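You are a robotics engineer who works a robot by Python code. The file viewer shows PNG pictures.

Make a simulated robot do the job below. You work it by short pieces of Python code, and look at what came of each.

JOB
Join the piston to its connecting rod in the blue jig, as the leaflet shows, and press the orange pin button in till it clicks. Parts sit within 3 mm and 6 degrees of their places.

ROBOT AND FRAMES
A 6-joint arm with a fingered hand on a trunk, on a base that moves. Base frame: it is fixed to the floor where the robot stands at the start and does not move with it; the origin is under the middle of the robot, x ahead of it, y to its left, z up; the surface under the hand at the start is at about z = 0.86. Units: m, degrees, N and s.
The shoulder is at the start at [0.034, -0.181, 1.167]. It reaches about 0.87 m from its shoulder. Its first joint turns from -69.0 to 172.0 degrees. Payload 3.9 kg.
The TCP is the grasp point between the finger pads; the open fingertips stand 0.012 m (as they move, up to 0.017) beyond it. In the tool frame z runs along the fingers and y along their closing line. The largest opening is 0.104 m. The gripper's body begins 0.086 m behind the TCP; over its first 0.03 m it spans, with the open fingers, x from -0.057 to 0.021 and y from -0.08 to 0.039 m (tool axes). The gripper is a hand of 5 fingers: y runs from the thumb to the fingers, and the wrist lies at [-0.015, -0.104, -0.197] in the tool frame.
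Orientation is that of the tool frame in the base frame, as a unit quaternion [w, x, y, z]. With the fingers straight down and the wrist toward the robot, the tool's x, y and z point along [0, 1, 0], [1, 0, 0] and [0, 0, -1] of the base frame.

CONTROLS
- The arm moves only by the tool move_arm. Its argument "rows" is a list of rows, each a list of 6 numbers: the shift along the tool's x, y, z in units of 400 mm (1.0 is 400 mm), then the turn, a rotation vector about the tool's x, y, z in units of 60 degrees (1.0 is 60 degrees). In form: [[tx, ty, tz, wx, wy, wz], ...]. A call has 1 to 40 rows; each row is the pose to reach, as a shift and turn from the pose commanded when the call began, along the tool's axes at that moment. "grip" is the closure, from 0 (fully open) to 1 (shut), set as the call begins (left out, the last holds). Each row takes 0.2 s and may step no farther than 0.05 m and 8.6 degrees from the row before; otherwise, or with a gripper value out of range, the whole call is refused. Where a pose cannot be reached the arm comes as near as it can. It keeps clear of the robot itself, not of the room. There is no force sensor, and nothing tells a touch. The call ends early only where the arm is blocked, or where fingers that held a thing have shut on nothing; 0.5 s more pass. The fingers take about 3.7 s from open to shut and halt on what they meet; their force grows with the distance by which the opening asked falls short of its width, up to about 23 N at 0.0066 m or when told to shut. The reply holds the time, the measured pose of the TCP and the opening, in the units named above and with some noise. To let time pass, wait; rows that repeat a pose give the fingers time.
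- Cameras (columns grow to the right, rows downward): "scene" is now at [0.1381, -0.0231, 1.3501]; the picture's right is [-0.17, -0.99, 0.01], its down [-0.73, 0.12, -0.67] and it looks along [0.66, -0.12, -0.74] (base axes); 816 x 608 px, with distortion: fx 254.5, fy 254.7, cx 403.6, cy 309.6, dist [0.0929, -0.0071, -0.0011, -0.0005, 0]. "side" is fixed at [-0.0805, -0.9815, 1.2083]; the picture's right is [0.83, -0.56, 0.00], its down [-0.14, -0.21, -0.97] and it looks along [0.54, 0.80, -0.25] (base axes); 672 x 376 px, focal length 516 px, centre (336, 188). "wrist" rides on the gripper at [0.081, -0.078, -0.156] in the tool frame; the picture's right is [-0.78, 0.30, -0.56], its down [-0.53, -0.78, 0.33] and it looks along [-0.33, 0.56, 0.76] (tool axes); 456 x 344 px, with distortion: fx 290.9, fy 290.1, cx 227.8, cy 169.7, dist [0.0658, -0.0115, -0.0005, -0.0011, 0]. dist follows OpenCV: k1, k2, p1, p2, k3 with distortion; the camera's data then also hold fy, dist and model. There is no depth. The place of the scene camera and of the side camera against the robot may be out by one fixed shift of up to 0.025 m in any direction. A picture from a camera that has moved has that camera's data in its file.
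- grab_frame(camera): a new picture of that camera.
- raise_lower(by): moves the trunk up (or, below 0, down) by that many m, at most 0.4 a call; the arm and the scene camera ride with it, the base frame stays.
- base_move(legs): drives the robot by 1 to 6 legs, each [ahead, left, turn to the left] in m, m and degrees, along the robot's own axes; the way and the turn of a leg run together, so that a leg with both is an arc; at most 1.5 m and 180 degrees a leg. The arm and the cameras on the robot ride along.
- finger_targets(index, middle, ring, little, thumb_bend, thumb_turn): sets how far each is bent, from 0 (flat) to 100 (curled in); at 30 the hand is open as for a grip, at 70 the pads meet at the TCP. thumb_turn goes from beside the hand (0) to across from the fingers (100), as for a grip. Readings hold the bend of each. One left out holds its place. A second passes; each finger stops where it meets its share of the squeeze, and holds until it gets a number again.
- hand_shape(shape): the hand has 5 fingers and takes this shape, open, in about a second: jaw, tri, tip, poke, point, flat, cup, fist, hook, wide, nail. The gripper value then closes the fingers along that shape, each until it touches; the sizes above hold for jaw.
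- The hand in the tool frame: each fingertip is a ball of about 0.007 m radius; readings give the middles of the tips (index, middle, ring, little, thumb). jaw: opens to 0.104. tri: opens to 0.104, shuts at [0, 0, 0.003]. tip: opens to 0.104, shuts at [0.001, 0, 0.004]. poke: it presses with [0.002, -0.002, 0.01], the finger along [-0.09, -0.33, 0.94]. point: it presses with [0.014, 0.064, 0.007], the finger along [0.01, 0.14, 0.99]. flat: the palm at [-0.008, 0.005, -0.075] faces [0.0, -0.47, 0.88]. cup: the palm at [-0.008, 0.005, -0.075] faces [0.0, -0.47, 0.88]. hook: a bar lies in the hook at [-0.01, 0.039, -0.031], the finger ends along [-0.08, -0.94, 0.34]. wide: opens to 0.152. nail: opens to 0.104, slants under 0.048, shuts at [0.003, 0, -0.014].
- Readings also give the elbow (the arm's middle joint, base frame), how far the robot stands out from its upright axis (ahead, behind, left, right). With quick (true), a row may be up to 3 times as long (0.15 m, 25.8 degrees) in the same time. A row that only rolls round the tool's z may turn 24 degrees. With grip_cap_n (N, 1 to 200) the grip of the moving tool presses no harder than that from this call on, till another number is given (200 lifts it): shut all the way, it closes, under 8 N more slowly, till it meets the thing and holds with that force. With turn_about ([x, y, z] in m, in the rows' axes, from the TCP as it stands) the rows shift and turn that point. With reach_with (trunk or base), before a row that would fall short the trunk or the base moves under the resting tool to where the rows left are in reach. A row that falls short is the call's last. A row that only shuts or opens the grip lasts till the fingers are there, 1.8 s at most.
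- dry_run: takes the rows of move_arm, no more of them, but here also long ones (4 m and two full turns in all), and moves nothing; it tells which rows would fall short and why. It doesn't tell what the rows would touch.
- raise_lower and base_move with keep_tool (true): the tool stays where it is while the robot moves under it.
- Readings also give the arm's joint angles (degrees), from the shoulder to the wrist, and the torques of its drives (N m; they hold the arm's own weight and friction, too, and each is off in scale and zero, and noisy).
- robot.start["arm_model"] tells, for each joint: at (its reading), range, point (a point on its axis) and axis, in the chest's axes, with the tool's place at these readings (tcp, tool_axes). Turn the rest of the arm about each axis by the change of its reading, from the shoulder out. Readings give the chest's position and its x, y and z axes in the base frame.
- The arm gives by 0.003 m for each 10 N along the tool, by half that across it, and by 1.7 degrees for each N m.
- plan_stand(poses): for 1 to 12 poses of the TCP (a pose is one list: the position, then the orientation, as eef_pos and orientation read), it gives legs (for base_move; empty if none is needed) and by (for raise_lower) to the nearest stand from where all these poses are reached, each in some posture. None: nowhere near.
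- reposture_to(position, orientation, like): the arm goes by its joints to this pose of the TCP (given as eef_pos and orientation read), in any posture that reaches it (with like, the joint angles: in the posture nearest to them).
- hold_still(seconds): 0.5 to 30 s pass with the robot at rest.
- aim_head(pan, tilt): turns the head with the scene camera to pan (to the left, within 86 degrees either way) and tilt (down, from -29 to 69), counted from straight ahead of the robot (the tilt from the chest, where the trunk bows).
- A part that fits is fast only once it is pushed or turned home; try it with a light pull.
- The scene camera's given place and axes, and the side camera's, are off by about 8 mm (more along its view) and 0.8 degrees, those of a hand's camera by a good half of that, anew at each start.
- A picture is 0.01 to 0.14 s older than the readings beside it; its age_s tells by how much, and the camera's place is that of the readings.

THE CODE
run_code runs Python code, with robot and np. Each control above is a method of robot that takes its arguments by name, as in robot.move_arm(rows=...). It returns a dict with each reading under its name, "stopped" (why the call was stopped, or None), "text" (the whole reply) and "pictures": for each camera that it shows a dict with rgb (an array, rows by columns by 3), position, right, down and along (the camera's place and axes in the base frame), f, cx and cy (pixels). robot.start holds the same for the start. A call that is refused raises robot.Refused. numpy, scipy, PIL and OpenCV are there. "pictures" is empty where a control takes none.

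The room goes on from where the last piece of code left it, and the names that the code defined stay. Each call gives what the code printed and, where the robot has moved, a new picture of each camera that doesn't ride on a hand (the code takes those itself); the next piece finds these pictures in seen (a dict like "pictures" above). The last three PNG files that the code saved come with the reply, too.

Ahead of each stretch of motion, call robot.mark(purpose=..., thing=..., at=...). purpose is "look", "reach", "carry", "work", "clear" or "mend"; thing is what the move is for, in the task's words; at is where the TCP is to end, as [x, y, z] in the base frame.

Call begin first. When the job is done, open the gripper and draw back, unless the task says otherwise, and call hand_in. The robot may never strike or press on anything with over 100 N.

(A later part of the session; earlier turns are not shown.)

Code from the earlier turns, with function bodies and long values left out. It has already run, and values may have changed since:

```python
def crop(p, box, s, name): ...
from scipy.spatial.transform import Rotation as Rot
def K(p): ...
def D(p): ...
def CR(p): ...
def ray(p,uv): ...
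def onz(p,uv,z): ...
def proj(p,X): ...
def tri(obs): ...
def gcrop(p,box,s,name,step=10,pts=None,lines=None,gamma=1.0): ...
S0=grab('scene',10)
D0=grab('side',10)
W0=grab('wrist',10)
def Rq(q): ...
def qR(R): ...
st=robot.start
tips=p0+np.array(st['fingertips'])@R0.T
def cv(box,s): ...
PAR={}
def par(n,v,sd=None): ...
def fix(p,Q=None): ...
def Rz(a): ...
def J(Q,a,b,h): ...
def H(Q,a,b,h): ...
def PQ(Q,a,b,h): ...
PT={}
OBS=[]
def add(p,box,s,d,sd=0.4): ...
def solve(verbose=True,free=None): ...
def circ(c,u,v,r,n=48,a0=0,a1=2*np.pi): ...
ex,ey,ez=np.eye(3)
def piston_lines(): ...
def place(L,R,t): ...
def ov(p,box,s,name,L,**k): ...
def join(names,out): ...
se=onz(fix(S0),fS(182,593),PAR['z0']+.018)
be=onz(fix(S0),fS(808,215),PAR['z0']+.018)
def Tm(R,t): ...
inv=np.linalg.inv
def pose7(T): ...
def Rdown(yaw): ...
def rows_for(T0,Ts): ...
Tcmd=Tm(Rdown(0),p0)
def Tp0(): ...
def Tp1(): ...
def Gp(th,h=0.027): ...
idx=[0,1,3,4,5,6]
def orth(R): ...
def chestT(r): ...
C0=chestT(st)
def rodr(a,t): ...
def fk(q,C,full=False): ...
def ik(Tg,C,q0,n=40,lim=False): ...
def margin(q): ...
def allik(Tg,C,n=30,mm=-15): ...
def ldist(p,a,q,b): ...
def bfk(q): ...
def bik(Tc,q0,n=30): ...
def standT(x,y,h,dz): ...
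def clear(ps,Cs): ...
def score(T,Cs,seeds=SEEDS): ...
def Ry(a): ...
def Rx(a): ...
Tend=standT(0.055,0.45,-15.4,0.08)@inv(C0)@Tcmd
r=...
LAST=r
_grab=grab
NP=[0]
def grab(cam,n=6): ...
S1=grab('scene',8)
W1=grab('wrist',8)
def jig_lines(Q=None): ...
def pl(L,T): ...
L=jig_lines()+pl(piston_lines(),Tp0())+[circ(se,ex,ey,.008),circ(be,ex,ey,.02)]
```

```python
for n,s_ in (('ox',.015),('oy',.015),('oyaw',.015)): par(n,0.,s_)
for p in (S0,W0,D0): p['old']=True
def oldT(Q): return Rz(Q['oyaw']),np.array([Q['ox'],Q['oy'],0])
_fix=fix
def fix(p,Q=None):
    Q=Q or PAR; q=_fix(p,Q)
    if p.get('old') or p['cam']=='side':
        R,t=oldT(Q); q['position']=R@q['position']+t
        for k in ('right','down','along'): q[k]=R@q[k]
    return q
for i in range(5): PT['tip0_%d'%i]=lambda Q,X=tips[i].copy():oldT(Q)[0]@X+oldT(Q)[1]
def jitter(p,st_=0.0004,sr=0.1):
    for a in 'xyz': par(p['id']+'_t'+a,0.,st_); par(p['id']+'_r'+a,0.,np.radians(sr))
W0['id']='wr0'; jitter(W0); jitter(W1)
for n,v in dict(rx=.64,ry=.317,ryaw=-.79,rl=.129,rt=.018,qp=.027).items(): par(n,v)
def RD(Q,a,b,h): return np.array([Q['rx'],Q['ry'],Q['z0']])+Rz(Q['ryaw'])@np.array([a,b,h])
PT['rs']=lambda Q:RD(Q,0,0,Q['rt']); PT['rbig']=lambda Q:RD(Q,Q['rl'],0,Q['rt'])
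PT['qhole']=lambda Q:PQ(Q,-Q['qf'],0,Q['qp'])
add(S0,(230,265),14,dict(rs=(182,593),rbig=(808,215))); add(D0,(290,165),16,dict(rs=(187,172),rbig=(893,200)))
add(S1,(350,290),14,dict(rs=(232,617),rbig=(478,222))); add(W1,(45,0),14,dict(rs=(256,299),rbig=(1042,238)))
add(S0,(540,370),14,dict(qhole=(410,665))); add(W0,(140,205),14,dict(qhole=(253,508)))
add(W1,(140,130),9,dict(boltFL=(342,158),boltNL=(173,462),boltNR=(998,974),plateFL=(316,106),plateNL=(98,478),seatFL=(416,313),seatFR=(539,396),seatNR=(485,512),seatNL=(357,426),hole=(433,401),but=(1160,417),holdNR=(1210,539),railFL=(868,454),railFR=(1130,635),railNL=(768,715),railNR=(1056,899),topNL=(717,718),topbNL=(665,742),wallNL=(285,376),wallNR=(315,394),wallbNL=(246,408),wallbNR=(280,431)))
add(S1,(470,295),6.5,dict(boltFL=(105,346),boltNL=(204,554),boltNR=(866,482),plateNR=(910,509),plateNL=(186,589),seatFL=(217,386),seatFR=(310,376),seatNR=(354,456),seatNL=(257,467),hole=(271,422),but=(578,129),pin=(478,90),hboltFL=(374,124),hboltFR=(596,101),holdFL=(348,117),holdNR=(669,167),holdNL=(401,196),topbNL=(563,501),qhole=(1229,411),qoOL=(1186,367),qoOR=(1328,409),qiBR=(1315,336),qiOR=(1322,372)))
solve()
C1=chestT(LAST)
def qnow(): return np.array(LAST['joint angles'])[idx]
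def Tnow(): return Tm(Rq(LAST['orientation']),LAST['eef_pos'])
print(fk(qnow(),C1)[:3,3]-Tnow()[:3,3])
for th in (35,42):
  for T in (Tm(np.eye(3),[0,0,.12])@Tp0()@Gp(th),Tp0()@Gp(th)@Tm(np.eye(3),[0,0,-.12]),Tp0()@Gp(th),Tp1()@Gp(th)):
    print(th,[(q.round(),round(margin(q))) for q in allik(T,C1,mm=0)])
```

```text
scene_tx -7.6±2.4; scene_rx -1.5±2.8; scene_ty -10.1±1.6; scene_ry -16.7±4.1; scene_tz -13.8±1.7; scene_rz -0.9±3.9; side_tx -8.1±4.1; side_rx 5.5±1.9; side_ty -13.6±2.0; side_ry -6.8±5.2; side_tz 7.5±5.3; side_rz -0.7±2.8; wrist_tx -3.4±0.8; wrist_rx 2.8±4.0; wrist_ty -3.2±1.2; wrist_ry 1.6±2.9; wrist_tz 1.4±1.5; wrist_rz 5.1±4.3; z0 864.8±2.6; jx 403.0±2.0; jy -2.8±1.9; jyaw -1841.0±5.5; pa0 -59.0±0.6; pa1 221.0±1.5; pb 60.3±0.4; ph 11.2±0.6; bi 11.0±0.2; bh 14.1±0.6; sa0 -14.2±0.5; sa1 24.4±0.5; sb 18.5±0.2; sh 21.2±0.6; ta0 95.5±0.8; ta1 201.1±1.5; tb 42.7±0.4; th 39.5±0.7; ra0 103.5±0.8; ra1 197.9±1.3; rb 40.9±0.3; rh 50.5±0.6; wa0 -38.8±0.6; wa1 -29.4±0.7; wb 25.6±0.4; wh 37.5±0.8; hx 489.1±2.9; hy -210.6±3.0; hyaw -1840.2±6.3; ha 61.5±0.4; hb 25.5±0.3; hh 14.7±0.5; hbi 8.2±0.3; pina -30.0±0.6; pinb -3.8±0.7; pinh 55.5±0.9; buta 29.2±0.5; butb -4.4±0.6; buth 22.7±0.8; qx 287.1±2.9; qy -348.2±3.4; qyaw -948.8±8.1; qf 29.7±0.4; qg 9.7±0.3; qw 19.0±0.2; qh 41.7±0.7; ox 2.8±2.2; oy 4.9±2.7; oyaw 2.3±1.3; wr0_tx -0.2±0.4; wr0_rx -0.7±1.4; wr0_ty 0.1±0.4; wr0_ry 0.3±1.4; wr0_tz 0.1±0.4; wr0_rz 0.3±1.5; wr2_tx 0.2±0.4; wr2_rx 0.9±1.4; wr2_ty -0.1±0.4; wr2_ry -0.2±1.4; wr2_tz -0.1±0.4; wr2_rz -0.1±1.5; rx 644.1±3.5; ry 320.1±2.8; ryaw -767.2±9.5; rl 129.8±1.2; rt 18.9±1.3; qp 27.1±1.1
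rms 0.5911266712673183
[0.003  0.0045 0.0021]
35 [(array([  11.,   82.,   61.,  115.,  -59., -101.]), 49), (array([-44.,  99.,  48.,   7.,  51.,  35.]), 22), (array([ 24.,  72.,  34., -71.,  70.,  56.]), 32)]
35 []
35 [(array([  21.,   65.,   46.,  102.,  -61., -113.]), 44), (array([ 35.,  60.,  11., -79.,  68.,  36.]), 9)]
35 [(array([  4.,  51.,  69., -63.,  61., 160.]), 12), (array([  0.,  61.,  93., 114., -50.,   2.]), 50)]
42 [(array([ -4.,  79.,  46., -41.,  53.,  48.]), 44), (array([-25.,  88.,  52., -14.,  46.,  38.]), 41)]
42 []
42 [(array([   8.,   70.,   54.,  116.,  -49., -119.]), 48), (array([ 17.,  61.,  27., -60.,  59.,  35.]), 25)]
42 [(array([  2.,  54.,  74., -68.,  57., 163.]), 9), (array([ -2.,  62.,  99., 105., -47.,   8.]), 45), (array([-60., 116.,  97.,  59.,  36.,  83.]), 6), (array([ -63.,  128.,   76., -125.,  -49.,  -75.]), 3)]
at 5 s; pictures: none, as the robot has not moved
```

```python
from scipy.spatial.transform import Slerp
def Tt(v): return Tm(np.eye(3),v)
def lerp(A,B,s):
    rv=Rot.from_matrix(A[:3,:3].T@B[:3,:3]).as_rotvec()
    return Tm(A[:3,:3]@Rot.from_rotvec(rv*s).as_matrix(),A[:3,3]+(B[:3,3]-A[:3,3])*s)
def dist(A,B): return np.linalg.norm(A[:3,3]-B[:3,3]),np.degrees(Rot.from_matrix(A[:3,:3].T@B[:3,:3]).magnitude())
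def seg(A,B,dl=0.03,da=7):
    d,a=dist(A,B); n=max(1,int(np.ceil(max(d/dl,a/da)))); return [lerp(A,B,(i+1)/n) for i in range(n)]
def trace(Ts,q0,show=True):
    q=q0; out=[]
    for T in Ts:
        q,e=ik(T,C1,q); out.append(q)
        if show: print(T[:3,3].round(3),q.round(),round(margin(q)),'ERR %.3f'%e if e>1e-3 else '',fk(q,C1,True)[1][2].round(2))
    return out
for th in (36,42):
    print(th)
    A=Tp0()@Gp(th); B=Tp1()@Gp(th)
    qa,_=ik(A,C1,[8,70,54,116,-49,-119])
    A2=Tt([0,0,.06])@A; B2=Tt([0,0,.05])@B
    trace(seg(A,A2,.02)+seg(A2,B2,.05,12)+seg(B2,B),qa)
    qp,_=ik(A2,C1,qa)
    print('joint way'); 
    for s in np.linspace(0,1,9): print('  ',fk(qnow()*(1-s)+qp*s,C1)[:3,3].round(2),end='')
    print()
```

```text
36
[ 0.285 -0.345  0.909] [  17.   68.   51.  106.  -59. -111.] 49  [ 0.   -0.04  1.14]
[ 0.285 -0.345  0.924] [  15.   70.   53.  107.  -58. -109.] 51  [-0.   -0.04  1.15]
[ 0.285 -0.345  0.939] [  13.   73.   56.  109.  -57. -108.] 54  [-0.01 -0.05  1.16]
[ 0.285 -0.345  0.954] [  12.   75.   57.  111.  -57. -106.] 53  [-0.02 -0.05  1.17]
[ 0.298 -0.307  0.956] [  6.  78.  65. 114. -55. -91.] 50  [-0.03 -0.05  1.18]
[ 0.311 -0.269  0.957] [  4.  79.  70. 115. -55. -76.] 49  [-0.03 -0.05  1.19]
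[ 0.324 -0.232  0.959] [  3.  79.  75. 115. -56. -63.] 49  [-0.03 -0.05  1.19]
[ 0.337 -0.194  0.961] [  3.  79.  79. 116. -56. -50.] 48  [-0.03 -0.05  1.18]
[ 0.35  -0.156  0.963] [  2.  78.  82. 117. -56. -38.] 47  [-0.03 -0.05  1.18]
[ 0.363 -0.118  0.964] [  2.  76.  86. 118. -55. -27.] 46  [-0.03 -0.05  1.17]
[ 0.376 -0.08   0.966] [  1.  75.  90. 120. -53. -16.] 44  [-0.03 -0.05  1.16]
[ 0.389 -0.043  0.968] [ -1.  73.  94. 121. -49.  -5.] 43  [-0.03 -0.04  1.15]
[ 0.402 -0.005  0.97 ] [ -2.  71.  99. 120. -45.   6.] 44  [-0.04 -0.04  1.14]
[ 0.402 -0.005  0.945] [ -1.  66.  96. 116. -48.   5.] 48  [-0.03 -0.03  1.11]
[ 0.402 -0.005  0.92 ] [ -0.  61.  94. 113. -50.   3.] 50  [-0.03 -0.02  1.09]
joint way
   [0.17 0.13 1.28]   [0.19 0.21 1.36]   [0.21 0.22 1.49]   [0.24 0.11 1.62]   [ 0.3  -0.09  1.65]   [ 0.34 -0.3   1.54]   [ 0.36 -0.43  1.34]   [ 0.33 -0.43  1.11]   [ 0.28 -0.34  0.95]
42
[ 0.285 -0.345  0.908] [   5.   72.   57.  118.  -48. -117.] 46  [-0.02 -0.04  1.15]
[ 0.285 -0.345  0.923] [   3.   75.   59.  121.  -46. -116.] 43  [-0.03 -0.05  1.16]
[ 0.285 -0.345  0.938] [   0.   78.   60.  124.  -45. -115.] 40  [-0.03 -0.05  1.18]
[ 0.285 -0.345  0.953] [  -2.   81.   62.  128.  -44. -115.] 36  [-0.03 -0.05  1.2 ]
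[ 0.298 -0.307  0.955] [ -11.   88.   69.  135.  -40. -102.] 29  [-0.04 -0.06  1.23]
[ 0.311 -0.269  0.957] [-17.  93.  74. 142. -37. -91.] 22  [-0.03 -0.06  1.26]
[ 0.324 -0.231  0.959] [-19.  96.  78. 143. -36. -78.] 21  [-0.02 -0.06  1.27]
[ 0.337 -0.194  0.961] [-15.  93.  83. 135. -38. -60.] 29  [-0.03 -0.06  1.26]
[ 0.35  -0.156  0.963] [-11.  89.  88. 127. -41. -43.] 37  [-0.03 -0.06  1.24]
[ 0.363 -0.118  0.964] [ -7.  85.  92. 122. -43. -28.] 42  [-0.04 -0.05  1.21]
[ 0.376 -0.08   0.966] [ -5.  81.  95. 119. -44. -14.] 45  [-0.04 -0.05  1.19]
[ 0.389 -0.042  0.968] [ -4.  77.  99. 116. -44.  -2.] 45  [-0.04 -0.05  1.17]
[ 0.403 -0.004  0.97 ] [ -4.  73. 103. 113. -42.  11.] 41  [-0.04 -0.04  1.15]
[ 0.403 -0.004  0.945] [ -3.  67. 101. 108. -45.  10.] 43  [-0.04 -0.03  1.12]
[ 0.403 -0.004  0.92 ] [ -2.  62.  99. 105. -47.   8.] 45  [-0.03 -0.02  1.09]
joint way
   [0.17 0.13 1.28]   [0.18 0.22 1.35]   [0.2  0.23 1.48]   [0.25 0.12 1.6 ]   [ 0.32 -0.07  1.62]   [ 0.37 -0.28  1.52]   [ 0.38 -0.4   1.31]   [ 0.34 -0.42  1.1 ]   [ 0.28 -0.34  0.95]
at 5 s; pictures: none, as the robot has not moved
```

```python
def Gp(th,h=0.025):
    th=np.radians(th); z=np.array([np.sin(th),0,-np.cos(th)]); R=np.stack([np.cross(ey,z),ey,z],1)
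    return Tm(R,np.array([0,0,h])-R@np.array([-0.003,0,0.008]))
TH=39
A=Tp0()@Gp(TH); qa,_=ik(A,C1,[8,70,54,116,-49,-119])
A2=Tt([0,0.0,.10])@A; qp,e=ik(A2,C1,qa); print(qp,e)
def fl(v): return [float(x) for x in v]
def q7(q): return fl([q[0],q[1],0,q[2],q[3],q[4],q[5]])
robot.mark(purpose='reach',thing='piston',at=fl(A[:3,3]))
try:
    r=robot.reposture_to(position=pose7(A2)[:3],orientation=pose7(A2)[3:],like=q7(qp)); LAST=r; Tcmd=A2; print(r['text'])
except robot.Refused as e: print('refused',e)
```

```text
[  -6.6497   88.9109   62.4068  135.4838  -46.0512 -112.0822] 3.449142266462676e-07
time_s: 12.6
eef_pos: [0.2842, -0.3457, 0.9914]
orientation: [0.298, 0.429, 0.839, -0.152]
finger_gap: 0.1036
shape: jaw
bend: [30.0, 30.0, 30.0, 30.0, 30.0, 97.0]
fingertips: [[0.0053, 0.058, 0.0033], [-0.0104, 0.0596, 0.004], [-0.0276, 0.0591, 0.0003], [-0.0432, 0.0575, -0.0185], [-0.0002, -0.0597, 0.002]]
joint angles: [-5.5, 88.3, 0.0, 63.1, 133.4, -46.0, -111.0]
joint torques: [7.16, 19.36, 0.05, -0.08, 0.1, 0.56, 0.07]
elbow: [-0.0334, -0.0568, 1.2396]
trunk travel left (down, up): [-0.354, 0.103]
robot x, y, heading: [0.0507, 0.4514, -14.7]
stands out: [0.494, 0.284, 0.284, 0.772]
chest position: [0.0284, 0.4497, 1.2507]
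chest axes: [[0.9667, -0.2542, -0.0295], [0.2544, 0.9671, 0.0049], [0.0273, -0.0123, 0.9996]]
head pan, tilt: [-9.6, 42.6]
at 13 s; pictures: scene, side
```

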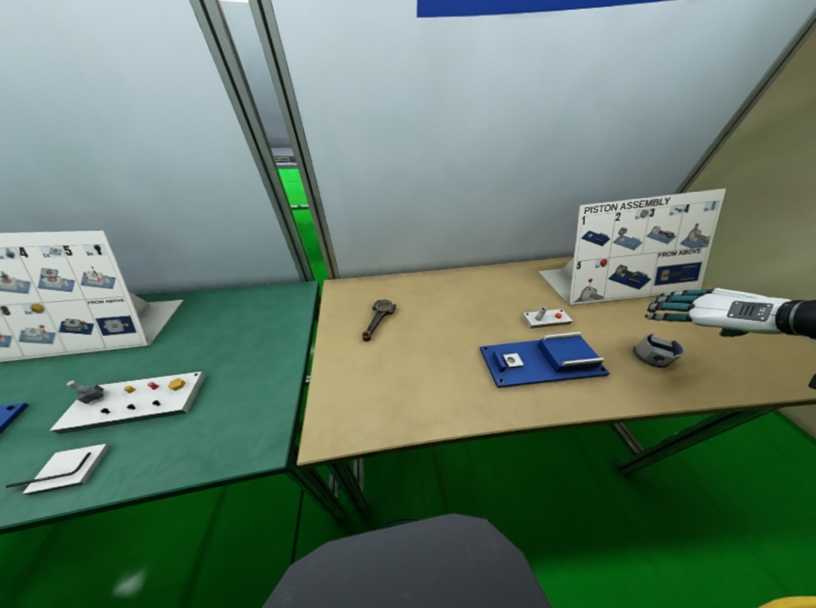

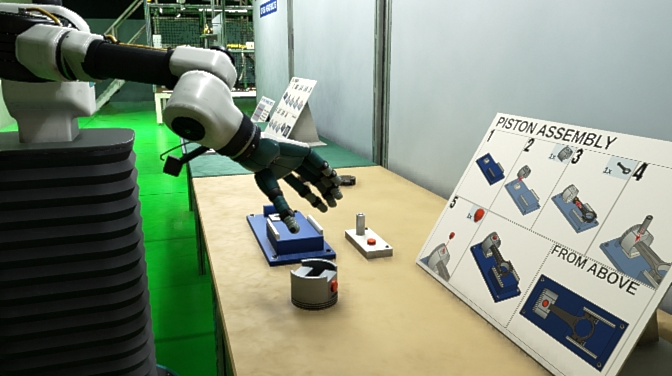

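```python
W2=grab('wrist'); D2=grab('side'); S2=grab('scene')
def tipsW(s=None):
    s=s or LAST; return np.array(s['eef_pos'])+np.array(s['fingertips'])@Rq(s['orientation']).T
def balls(p,X,r=0.007):
    q=fix(p); L=[]
    for x in X:
        d=x-q['position']; d/=np.linalg.norm(d); u=np.cross(d,q['down']); u/=np.linalg.norm(u); L.append(circ(x,u,np.cross(d,u),r))
    return L
L=pl(piston_lines(),Tp0())
print(Tcmd[:3,3],dist(Tcmd,Tnow()))
ov(W2,(0,0,456,344),3,'a.png',L+balls(W2,tipsW()),step=0)
ov(D2,(260,160,370,320),7,'b.png',L+balls(D2,tipsW()),gamma=.7)
ov(S2,(620,280,740,380),9,'c.png',L+balls(S2,tipsW()),gamma=.7)
def camT(p): return Tm(orth(CR(p)),p['position'])
for W,s in ((W0,st),(W1,W1['state']),(W2,W2['state'])): print((inv(Tm(Rq(s['orientation']),s['eef_pos']))@camT(W))[:3])
```

```text
[ 0.2828 -0.3422  0.9941] (np.float64(0.004668912780019508), np.float64(0.233044694233746))
[[-0.7775 -0.5338 -0.3325  0.0798]
 [ 0.2953 -0.7767  0.5563 -0.0797]
 [-0.5552  0.3344  0.7615 -0.1557]]
[[-0.7767 -0.5344 -0.3334  0.0821]
 [ 0.2962 -0.777   0.5554 -0.0773]
 [-0.5559  0.3327  0.7618 -0.1566]]
[[-0.7757 -0.5348 -0.335   0.0808]
 [ 0.2948 -0.7765  0.5569 -0.0774]
 [-0.558   0.3333  0.76   -0.1556]]
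at 13 s; pictures: a.png, b.png, c.png
```

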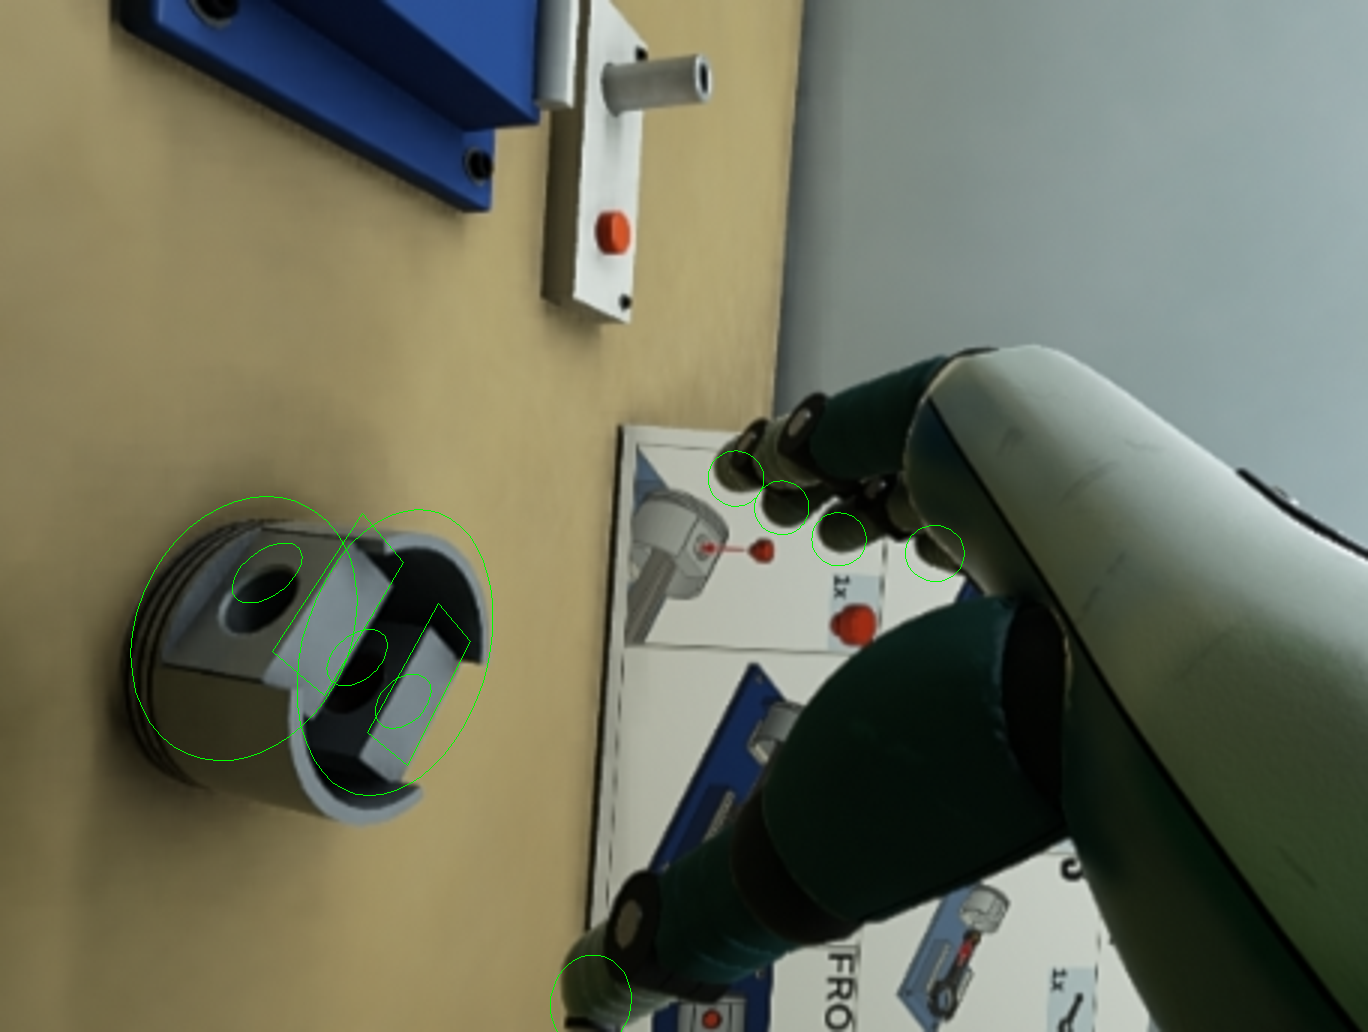

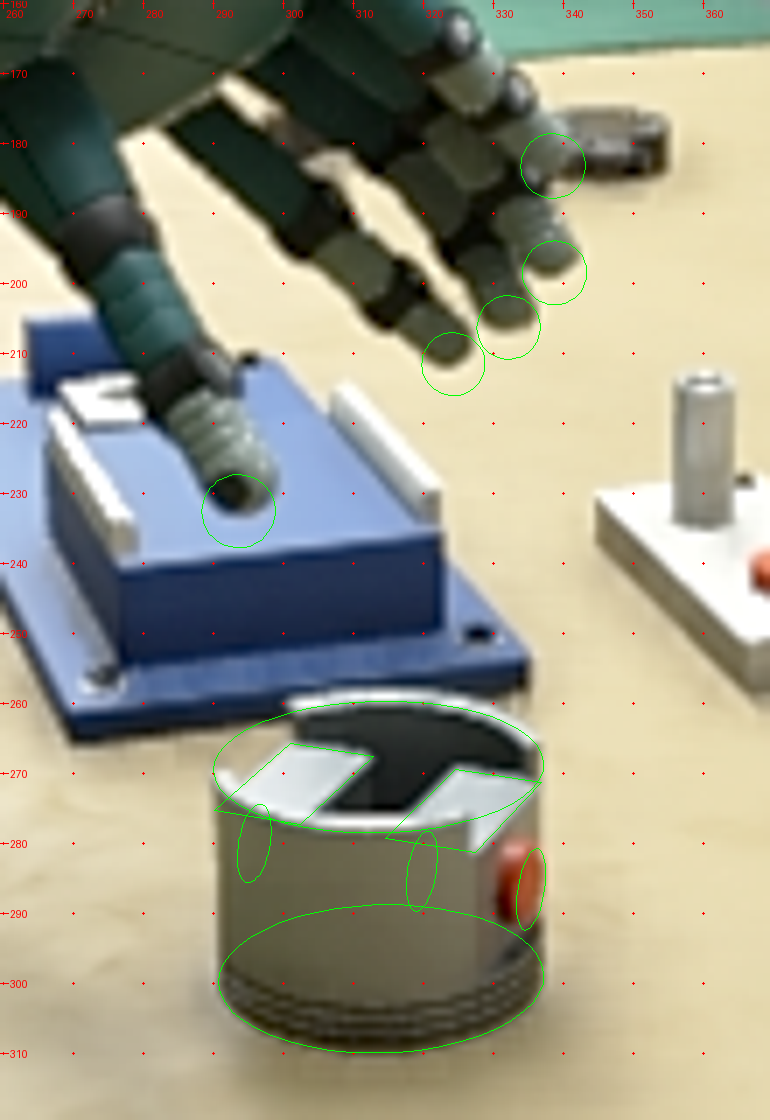

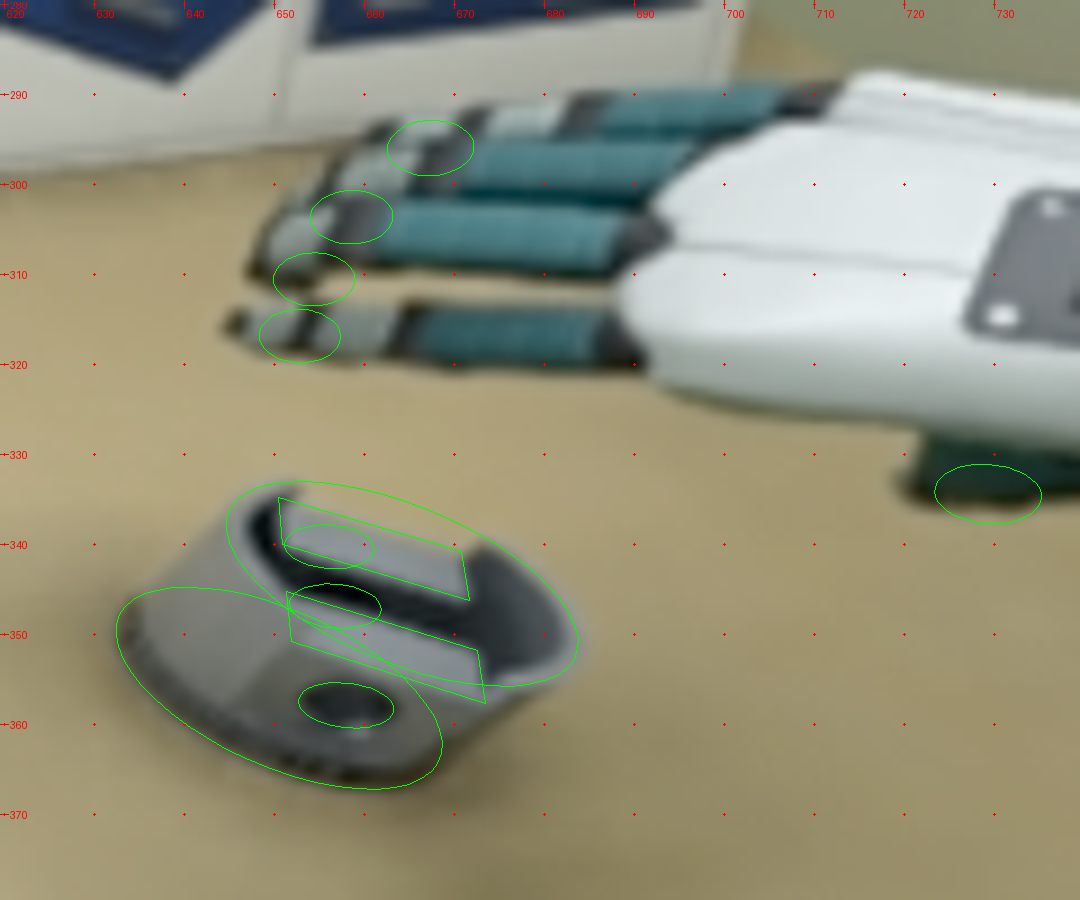

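```python
gcrop(W2,(30,160,175,285),9,'a.png',gamma=.6)
gcrop(W2,(30,0,250,115),6.5,'b.png',gamma=.7)
gcrop(D2,(275,165,355,245),12,'c.png',gamma=.6)
print(robot.dry_run(rows=[[0,0,0,0,0,0]])['text'])
print(tipsW().round(4)); print((Tcmd[:3,3]+np.array(LAST['fingertips'])@Tcmd[:3,:3].T).round(4))
```

```text
every row is in reach
fingertips at the last pose, as now bent (base frame): [[0.328, -0.306, 0.988], [0.337, -0.317, 0.998], [0.343, -0.326, 1.012], [0.342, -0.326, 1.036], [0.236, -0.378, 0.993]]
[[ 0.33   -0.3101  0.9855]
 [ 0.3387 -0.3194  0.9949]
 [ 0.3448 -0.3286  1.0086]
 [ 0.3436 -0.3298  1.033 ]
 [ 0.2366 -0.3818  0.9899]]
[[ 0.3287 -0.3068  0.9882]
 [ 0.3374 -0.3161  0.9976]
 [ 0.3434 -0.3254  1.0113]
 [ 0.3423 -0.3265  1.0357]
 [ 0.2351 -0.3781  0.9927]]
at 13 s; pictures: scene, side, a.png, b.png, c.png
```

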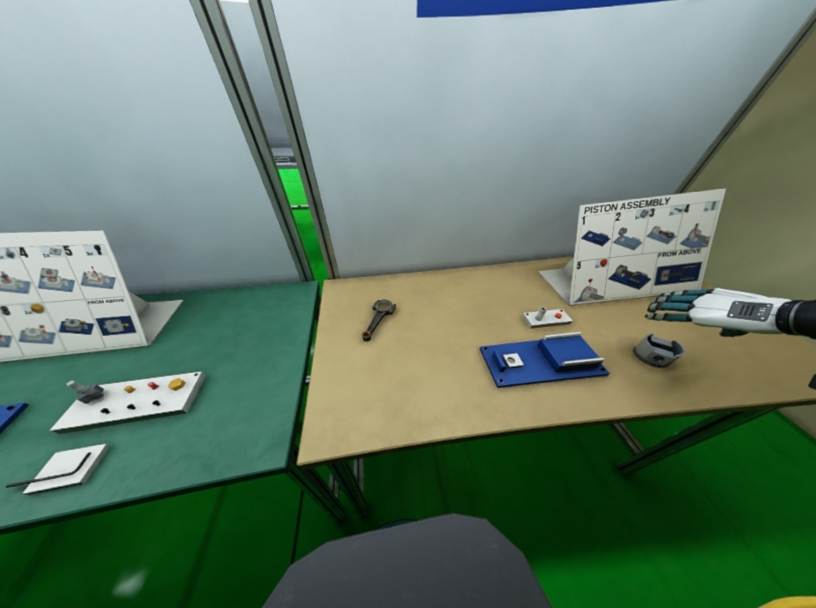

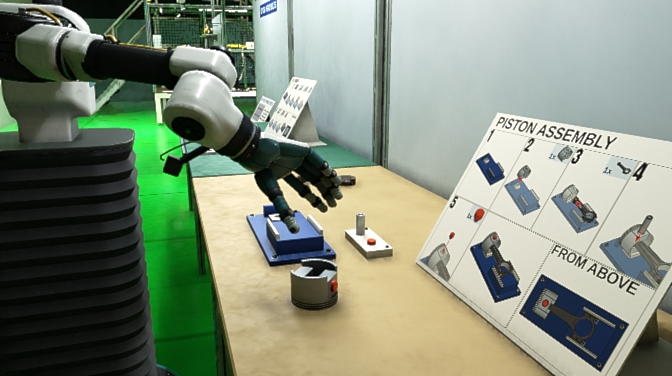

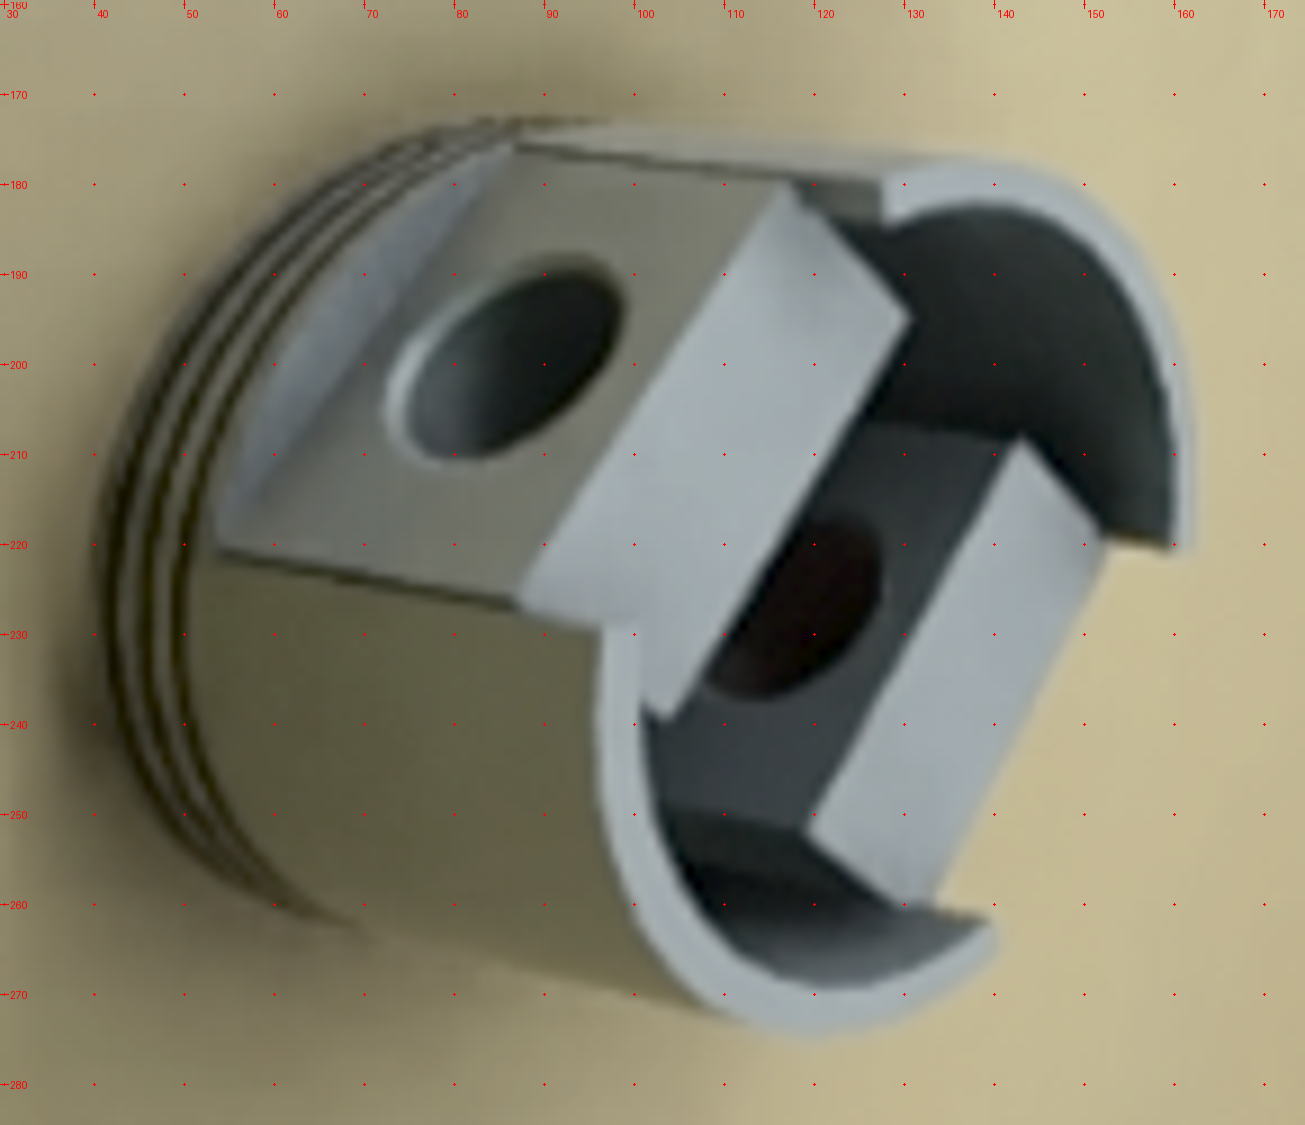

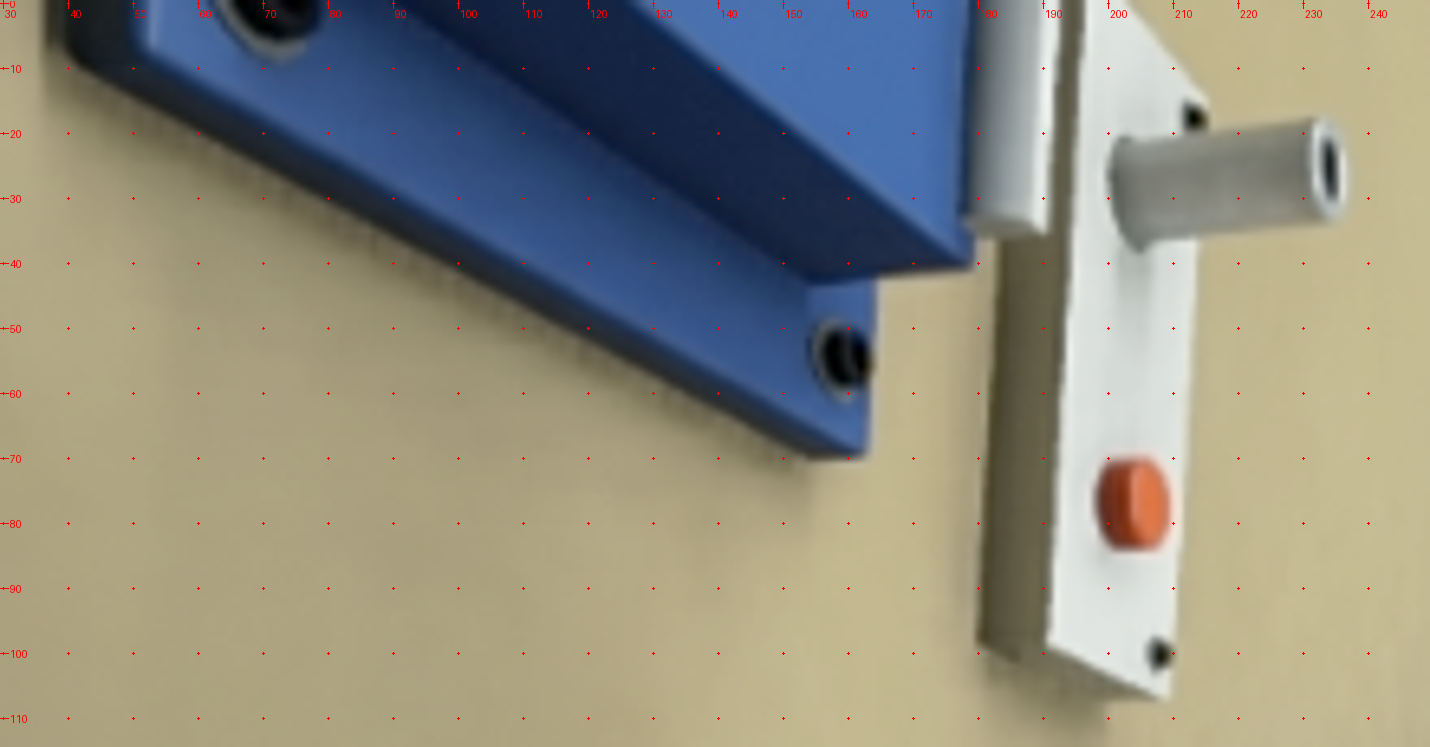

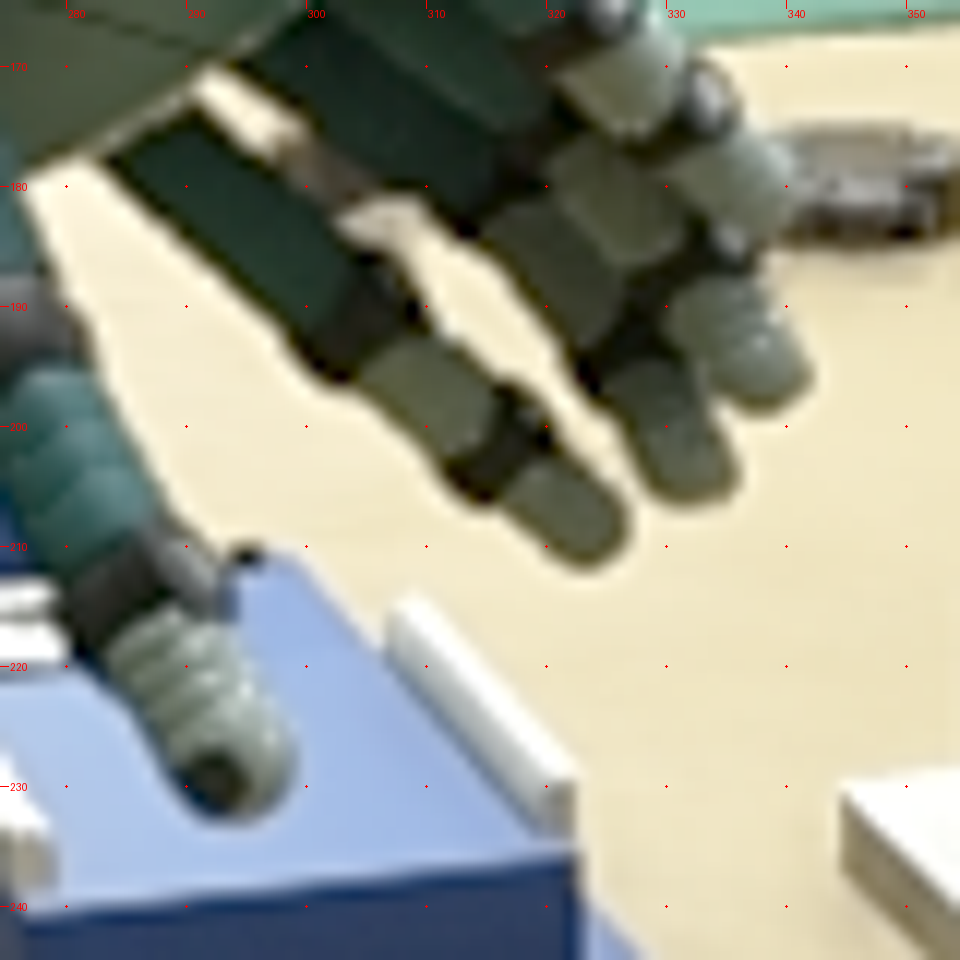

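```python
TC=Tm(orth(np.array([[-0.7766,-0.5343,-0.3336],[0.2954,-0.7767,0.5562],[-0.5564,0.3335,0.7611]])),[0.081,-0.078,-0.156])
WT=dict(W0); WT.pop('old'); WT.pop('id'); WT['position']=TC[:3,3]; WT['right'],WT['down'],WT['along']=TC[:3,:3].T
OBS[:]=[o for o in OBS if not (o[0] is W0 and o[1].startswith('tip0'))]
for i in range(5): PT['tipT_%d'%i]=lambda Q,X=np.array(st['fingertips'][i]):X
add(WT,(160,100),4.5,dict(tipT_0=(387,252),tipT_1=(459,304),tipT_2=(545,343),tipT_4=(172,1028)),1.2)
def toolOf(W,Q=None):
    Q=Q or PAR; return camT(fix(W,Q))@inv(camT(fix(WT,Q)))
for W in (W0,W1,W2): jitter(W,0.0015,0.2)
for i in range(5):
    PT['tip2_%d'%i]=lambda Q,X=np.r_[st['fingertips'][i],1]:(toolOf(W2,Q)@X)[:3]
    PT['tip0_%d'%i]=lambda Q,X=np.r_[st['fingertips'][i],1]:(toolOf(W0,Q)@X)[:3]
add(D2,(275,165),12,dict(tip2_0=(583,524),tip2_1=(690,458),tip2_2=(762,364),tip2_3=(748,190),tip2_4=(235,765)),0.7)
add(S2,(620,280),9,dict(tip2_0=(262,325)),1.0)
par('qH',0.05); par('qc',0.012)
PT['qsOL']=lambda Q:PQ(Q,-Q['qf'],Q['qw'],Q['qH']); PT['qsOR']=lambda Q:PQ(Q,-Q['qf'],-Q['qw'],Q['qH'])
PT['qsBL']=lambda Q:PQ(Q,Q['qf'],Q['qw'],Q['qH']); PT['qsBR']=lambda Q:PQ(Q,Q['qf'],-Q['qw'],Q['qH'])
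PT['qcOL']=lambda Q:PQ(Q,-Q['qf'],Q['qw'],Q['qc']); PT['qcOR']=lambda Q:PQ(Q,-Q['qf'],-Q['qw'],Q['qc'])
add(W2,(30,160),9,dict(qoOL=(783,180),qoOR=(513,603),qiOL=(912,317),qiOR=(666,722),qiBL=(1021,435),qiBR=(804,831),qhole=(503,360),qsOL=(883,178),qsOR=(603,629),qsBL=(1194,556),qsBR=(1003,952),qcOL=(513,150),qcOR=(218,549)))
add(W2,(30,0),6.5,dict(plateNR=(143,48),platebNR=(72,62),plateFR=(868,455),platebFR=(810,460),topFR=(974,267),topbFR=(806,280),holdNR=(1046,641),holdFR=(1170,700),holdbNR=(977,642),hboltFR=(1160,654),hboltFL=(1193,117),pin=(1328,168),but=(1151,503),holdFL=(1209,103)))
solve()
print(toolOf(W2)[:3,3],Tnow()[:3,3],Tcmd[:3,3])
def piston_lines(Q=None):
    Q=Q or PAR;f=Q['qf'];g=Q['qg'];w=Q['qw'];h=Q['qh'];R=np.hypot(f,w);hp=Q['qp']
    L=[circ([0,0,0],ex,ey,R),circ([0,0,Q['qH']],ex,ey,R),circ([-f,0,hp],ey,ez,.0092),circ([g,0,hp],ey,ez,.008),circ([f+0.004,0,hp],ey,ez,.0085)]
    for s in (1,-1): L.append(np.array([[s*f,w,h],[s*g,w,h],[s*g,-w,h],[s*f,-w,h],[s*f,w,h]]))
    L.append(np.array([[-f,w,h],[-f,w,Q['qc']],[-f,-w,Q['qc']],[-f,-w,h]]))
    return L
L=pl(piston_lines(),Tp0())
ov(W2,(30,160,175,285),8,'a.png',L,gamma=.6,step=0)
ov(WT,(160,110,340,344),4,'b.png',balls(WT,np.array(st['fingertips'])),gamma=.6,step=0)
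```

```text
scene_tx -8.6±2.3; scene_rx -0.6±2.4; scene_ty -8.1±1.9; scene_ry -12.8±2.5; scene_tz -15.6±1.8; scene_rz -0.5±2.6; side_tx -10.0±2.6; side_rx 4.4±1.7; side_ty -11.5±1.8; side_ry -3.8±3.4; side_tz -1.4±3.1; side_rz -1.4±2.2; wrist_tx -3.7±0.7; wrist_rx -0.7±3.0; wrist_ty -2.1±0.8; wrist_ry 1.9±2.6; wrist_tz -0.5±1.0; wrist_rz 5.5±3.0; z0 861.3±1.5; jx 401.7±1.4; jy -6.5±1.5; jyaw -1843.2±3.3; pa0 -59.4±0.5; pa1 223.0±0.9; pb 60.8±0.3; ph 10.7±0.4; bi 11.1±0.2; bh 13.9±0.5; sa0 -14.3±0.5; sa1 24.6±0.5; sb 18.7±0.2; sh 20.9±0.5; ta0 96.3±0.6; ta1 202.8±0.9; tb 43.1±0.3; th 39.8±0.5; ra0 104.3±0.6; ra1 199.5±0.8; rb 41.2±0.3; rh 50.7±0.5; wa0 -39.1±0.6; wa1 -29.7±0.7; wb 25.8±0.4; wh 37.3±0.8; hx 487.9±1.6; hy -216.2±1.7; hyaw -1844.3±4.4; ha 61.9±0.3; hb 25.8±0.2; hh 14.8±0.4; hbi 8.1±0.3; pina -30.2±0.4; pinb -3.8±0.6; pinh 55.8±0.6; buta 29.6±0.4; butb -4.2±0.6; buth 23.1±0.6; qx 284.0±1.5; qy -354.5±1.6; qyaw -948.9±4.7; qf 29.9±0.2; qg 9.9±0.2; qw 19.3±0.1; qh 42.4±0.5; ox 1.5±1.3; oy 1.7±1.5; oyaw 2.5±1.4; wr0_tx -0.8±1.2; wr0_rx 0.1±2.4; wr0_ty -0.6±1.3; wr0_ry 2.3±2.5; wr0_tz -0.2±1.1; wr0_rz 0.7±2.3; wr2_tx 0.9±1.3; wr2_rx 0.4±2.5; wr2_ty -1.3±1.4; wr2_ry 0.7±2.5; wr2_tz -0.2±1.2; wr2_rz -0.0±2.4; rx 645.3±2.6; ry 318.1±2.2; ryaw -769.2±8.1; rl 130.8±1.0; rt 18.1±1.2; qp 27.2±0.6; wr3_tx 0.1±1.3; wr3_rx 0.7±2.6; wr3_ty 1.6±1.5; wr3_ry 0.0±2.5; wr3_tz 0.1±1.1; wr3_rz -0.2±2.4; qH 51.6±0.6; qc 13.6±0.6
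rms 0.6539815019445263
side None topbFR [0.0516 1.027 ]
scene None tip0_0 [5.361  0.4809]
wrist wr3 qsOL [-0.5187  1.0217]
wrist wr3 qsOR [ 0.5451 -0.842 ]
[ 0.2852 -0.3439  0.9917] [ 0.2842 -0.3457  0.9914] [ 0.2828 -0.3422  0.9941]
at 13 s; pictures: a.png, b.png
```

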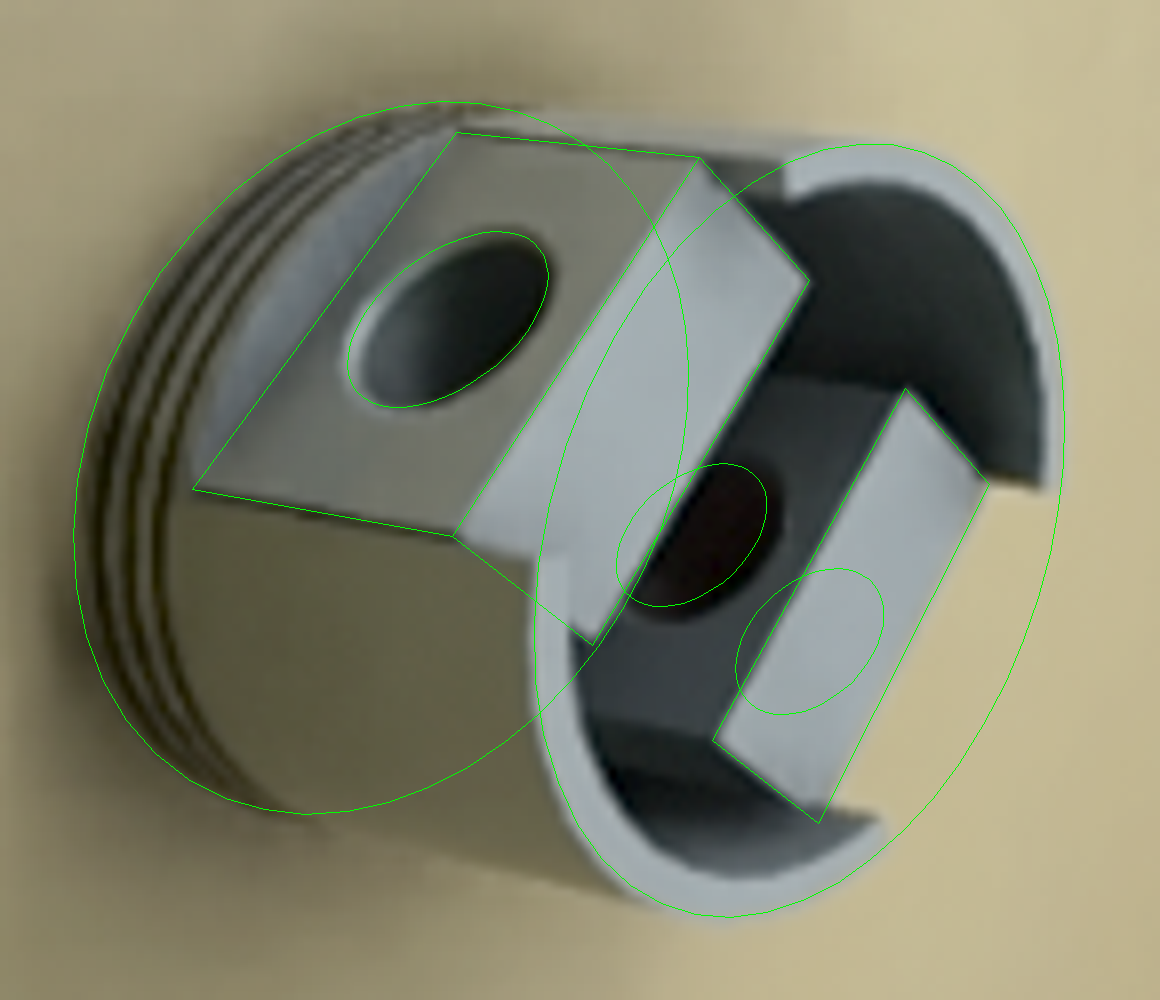

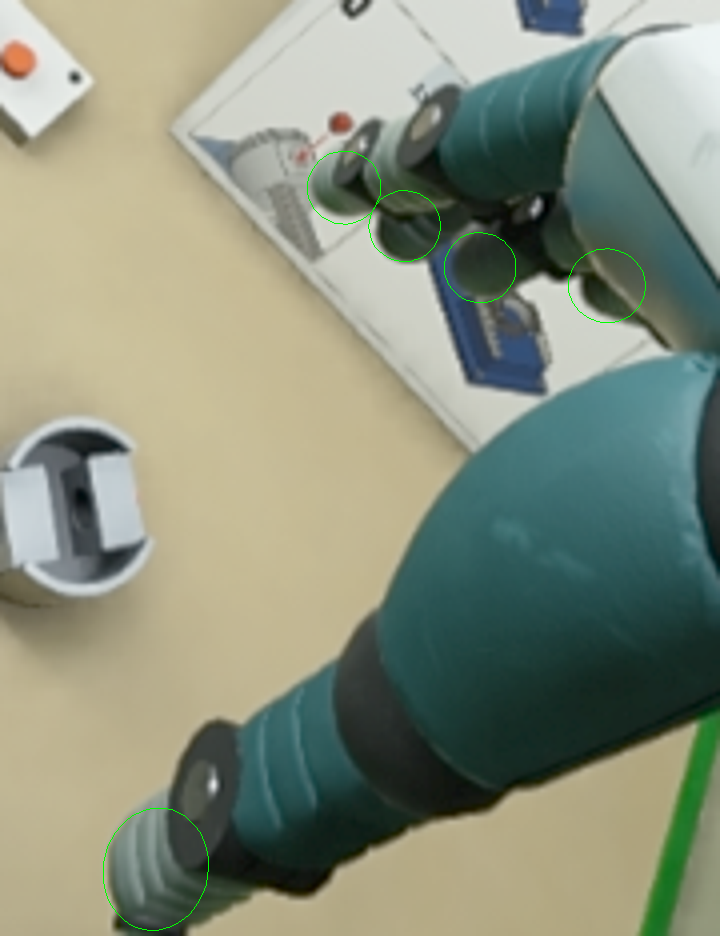

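```python
LOG=[]
def go(Ts,show=True,**kw):
    global Tcmd,LAST
    r=robot.move_arm(rows=rows_for(Tcmd,Ts),**kw); LAST=r; Tcmd=Ts[-1].copy(); Tcmd[:3,:3]=orth(Tcmd[:3,:3])
    LOG.append((Tcmd.copy(),{k:v for k,v in r.items() if k!='pictures'}))
    if r['stopped']: print('STOPPED',r['text'])
    if show: rep()
    return r
def rep():
    r=LAST
    print('t',r['time_s'],'cmd',Tcmd[:3,3],'err mm',((Tnow()[:3,3]-Tcmd[:3,3])*1000).round(1),'rot',np.degrees(Rot.from_matrix(Tnow()[:3,:3]@Tcmd[:3,:3].T).as_rotvec()).round(2),'gap',r['finger_gap'],'bend',r['bend'])
    print('  q',r['joint angles'],'tq',r['joint torques'],'chest',r['chest position'])
A=Tp0()@Gp(TH,0.026)
robot.mark(purpose='reach',thing='piston',at=fl(A[:3,3]))
M=Tt([0,0,.06])@A
r=go(seg(Tcmd,M,.025)+seg(M,A,.015),grip=0.1)
print(r['text'])
W3=grab('wrist')
print(toolOf(W3)[:3,3]-Tcmd[:3,3])
ov(W3,(0,0,456,344),3,'a.png',pl(piston_lines(),Tp0()),step=0,gamma=.7)
```

```text
t 14.9 cmd [ 0.2797 -0.3485  0.8916] err mm [-1.1 -1.7  0.5] rot [-0.05 -0.08  0.22] gap 0.0961 bend [35.0, 34.0, 34.0, 34.0, 33.0, 98.0]
  q [12.1, 68.7, 0.0, 51.9, 111.1, -53.5, -116.4] tq [8.38, 18.76, 0.18, 2.56, 0.25, 0.37, 0.0] chest [0.0283, 0.45, 1.2507]
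time_s: 14.9
eef_pos: [0.2786, -0.3502, 0.8921]
orientation: [0.298, 0.429, 0.839, -0.152]
finger_gap: 0.0961
shape: jaw
bend: [35.0, 34.0, 34.0, 34.0, 33.0, 98.0]
fingertips: [[0.0057, 0.0499, 0.005], [-0.0111, 0.0539, 0.0045], [-0.0263, 0.0554, -0.0001], [-0.0427, 0.0541, -0.0168], [-0.0002, -0.0552, 0.0028]]
joint angles: [12.1, 68.7, 0.0, 51.9, 111.1, -53.5, -116.4]
joint torques: [8.38, 18.76, 0.18, 2.56, 0.25, 0.37, 0.0]
elbow: [-0.0059, -0.0388, 1.1348]
joints allow a turn about the tool's z of: [40.0, -40.0]
trunk travel left (down, up): [-0.354, 0.103]
robot x, y, heading: [0.0507, 0.4514, -14.7]
stands out: [0.487, 0.284, 0.284, 0.776]
chest position: [0.0283, 0.45, 1.2507]
chest axes: [[0.9667, -0.2541, -0.0294], [0.2544, 0.9671, 0.0048], [0.0272, -0.0121, 0.9996]]
head pan, tilt: [-9.6, 42.6]
[-0.0008 -0.0009 -0.0002]
at 15 s; pictures: scene, side, a.png
```

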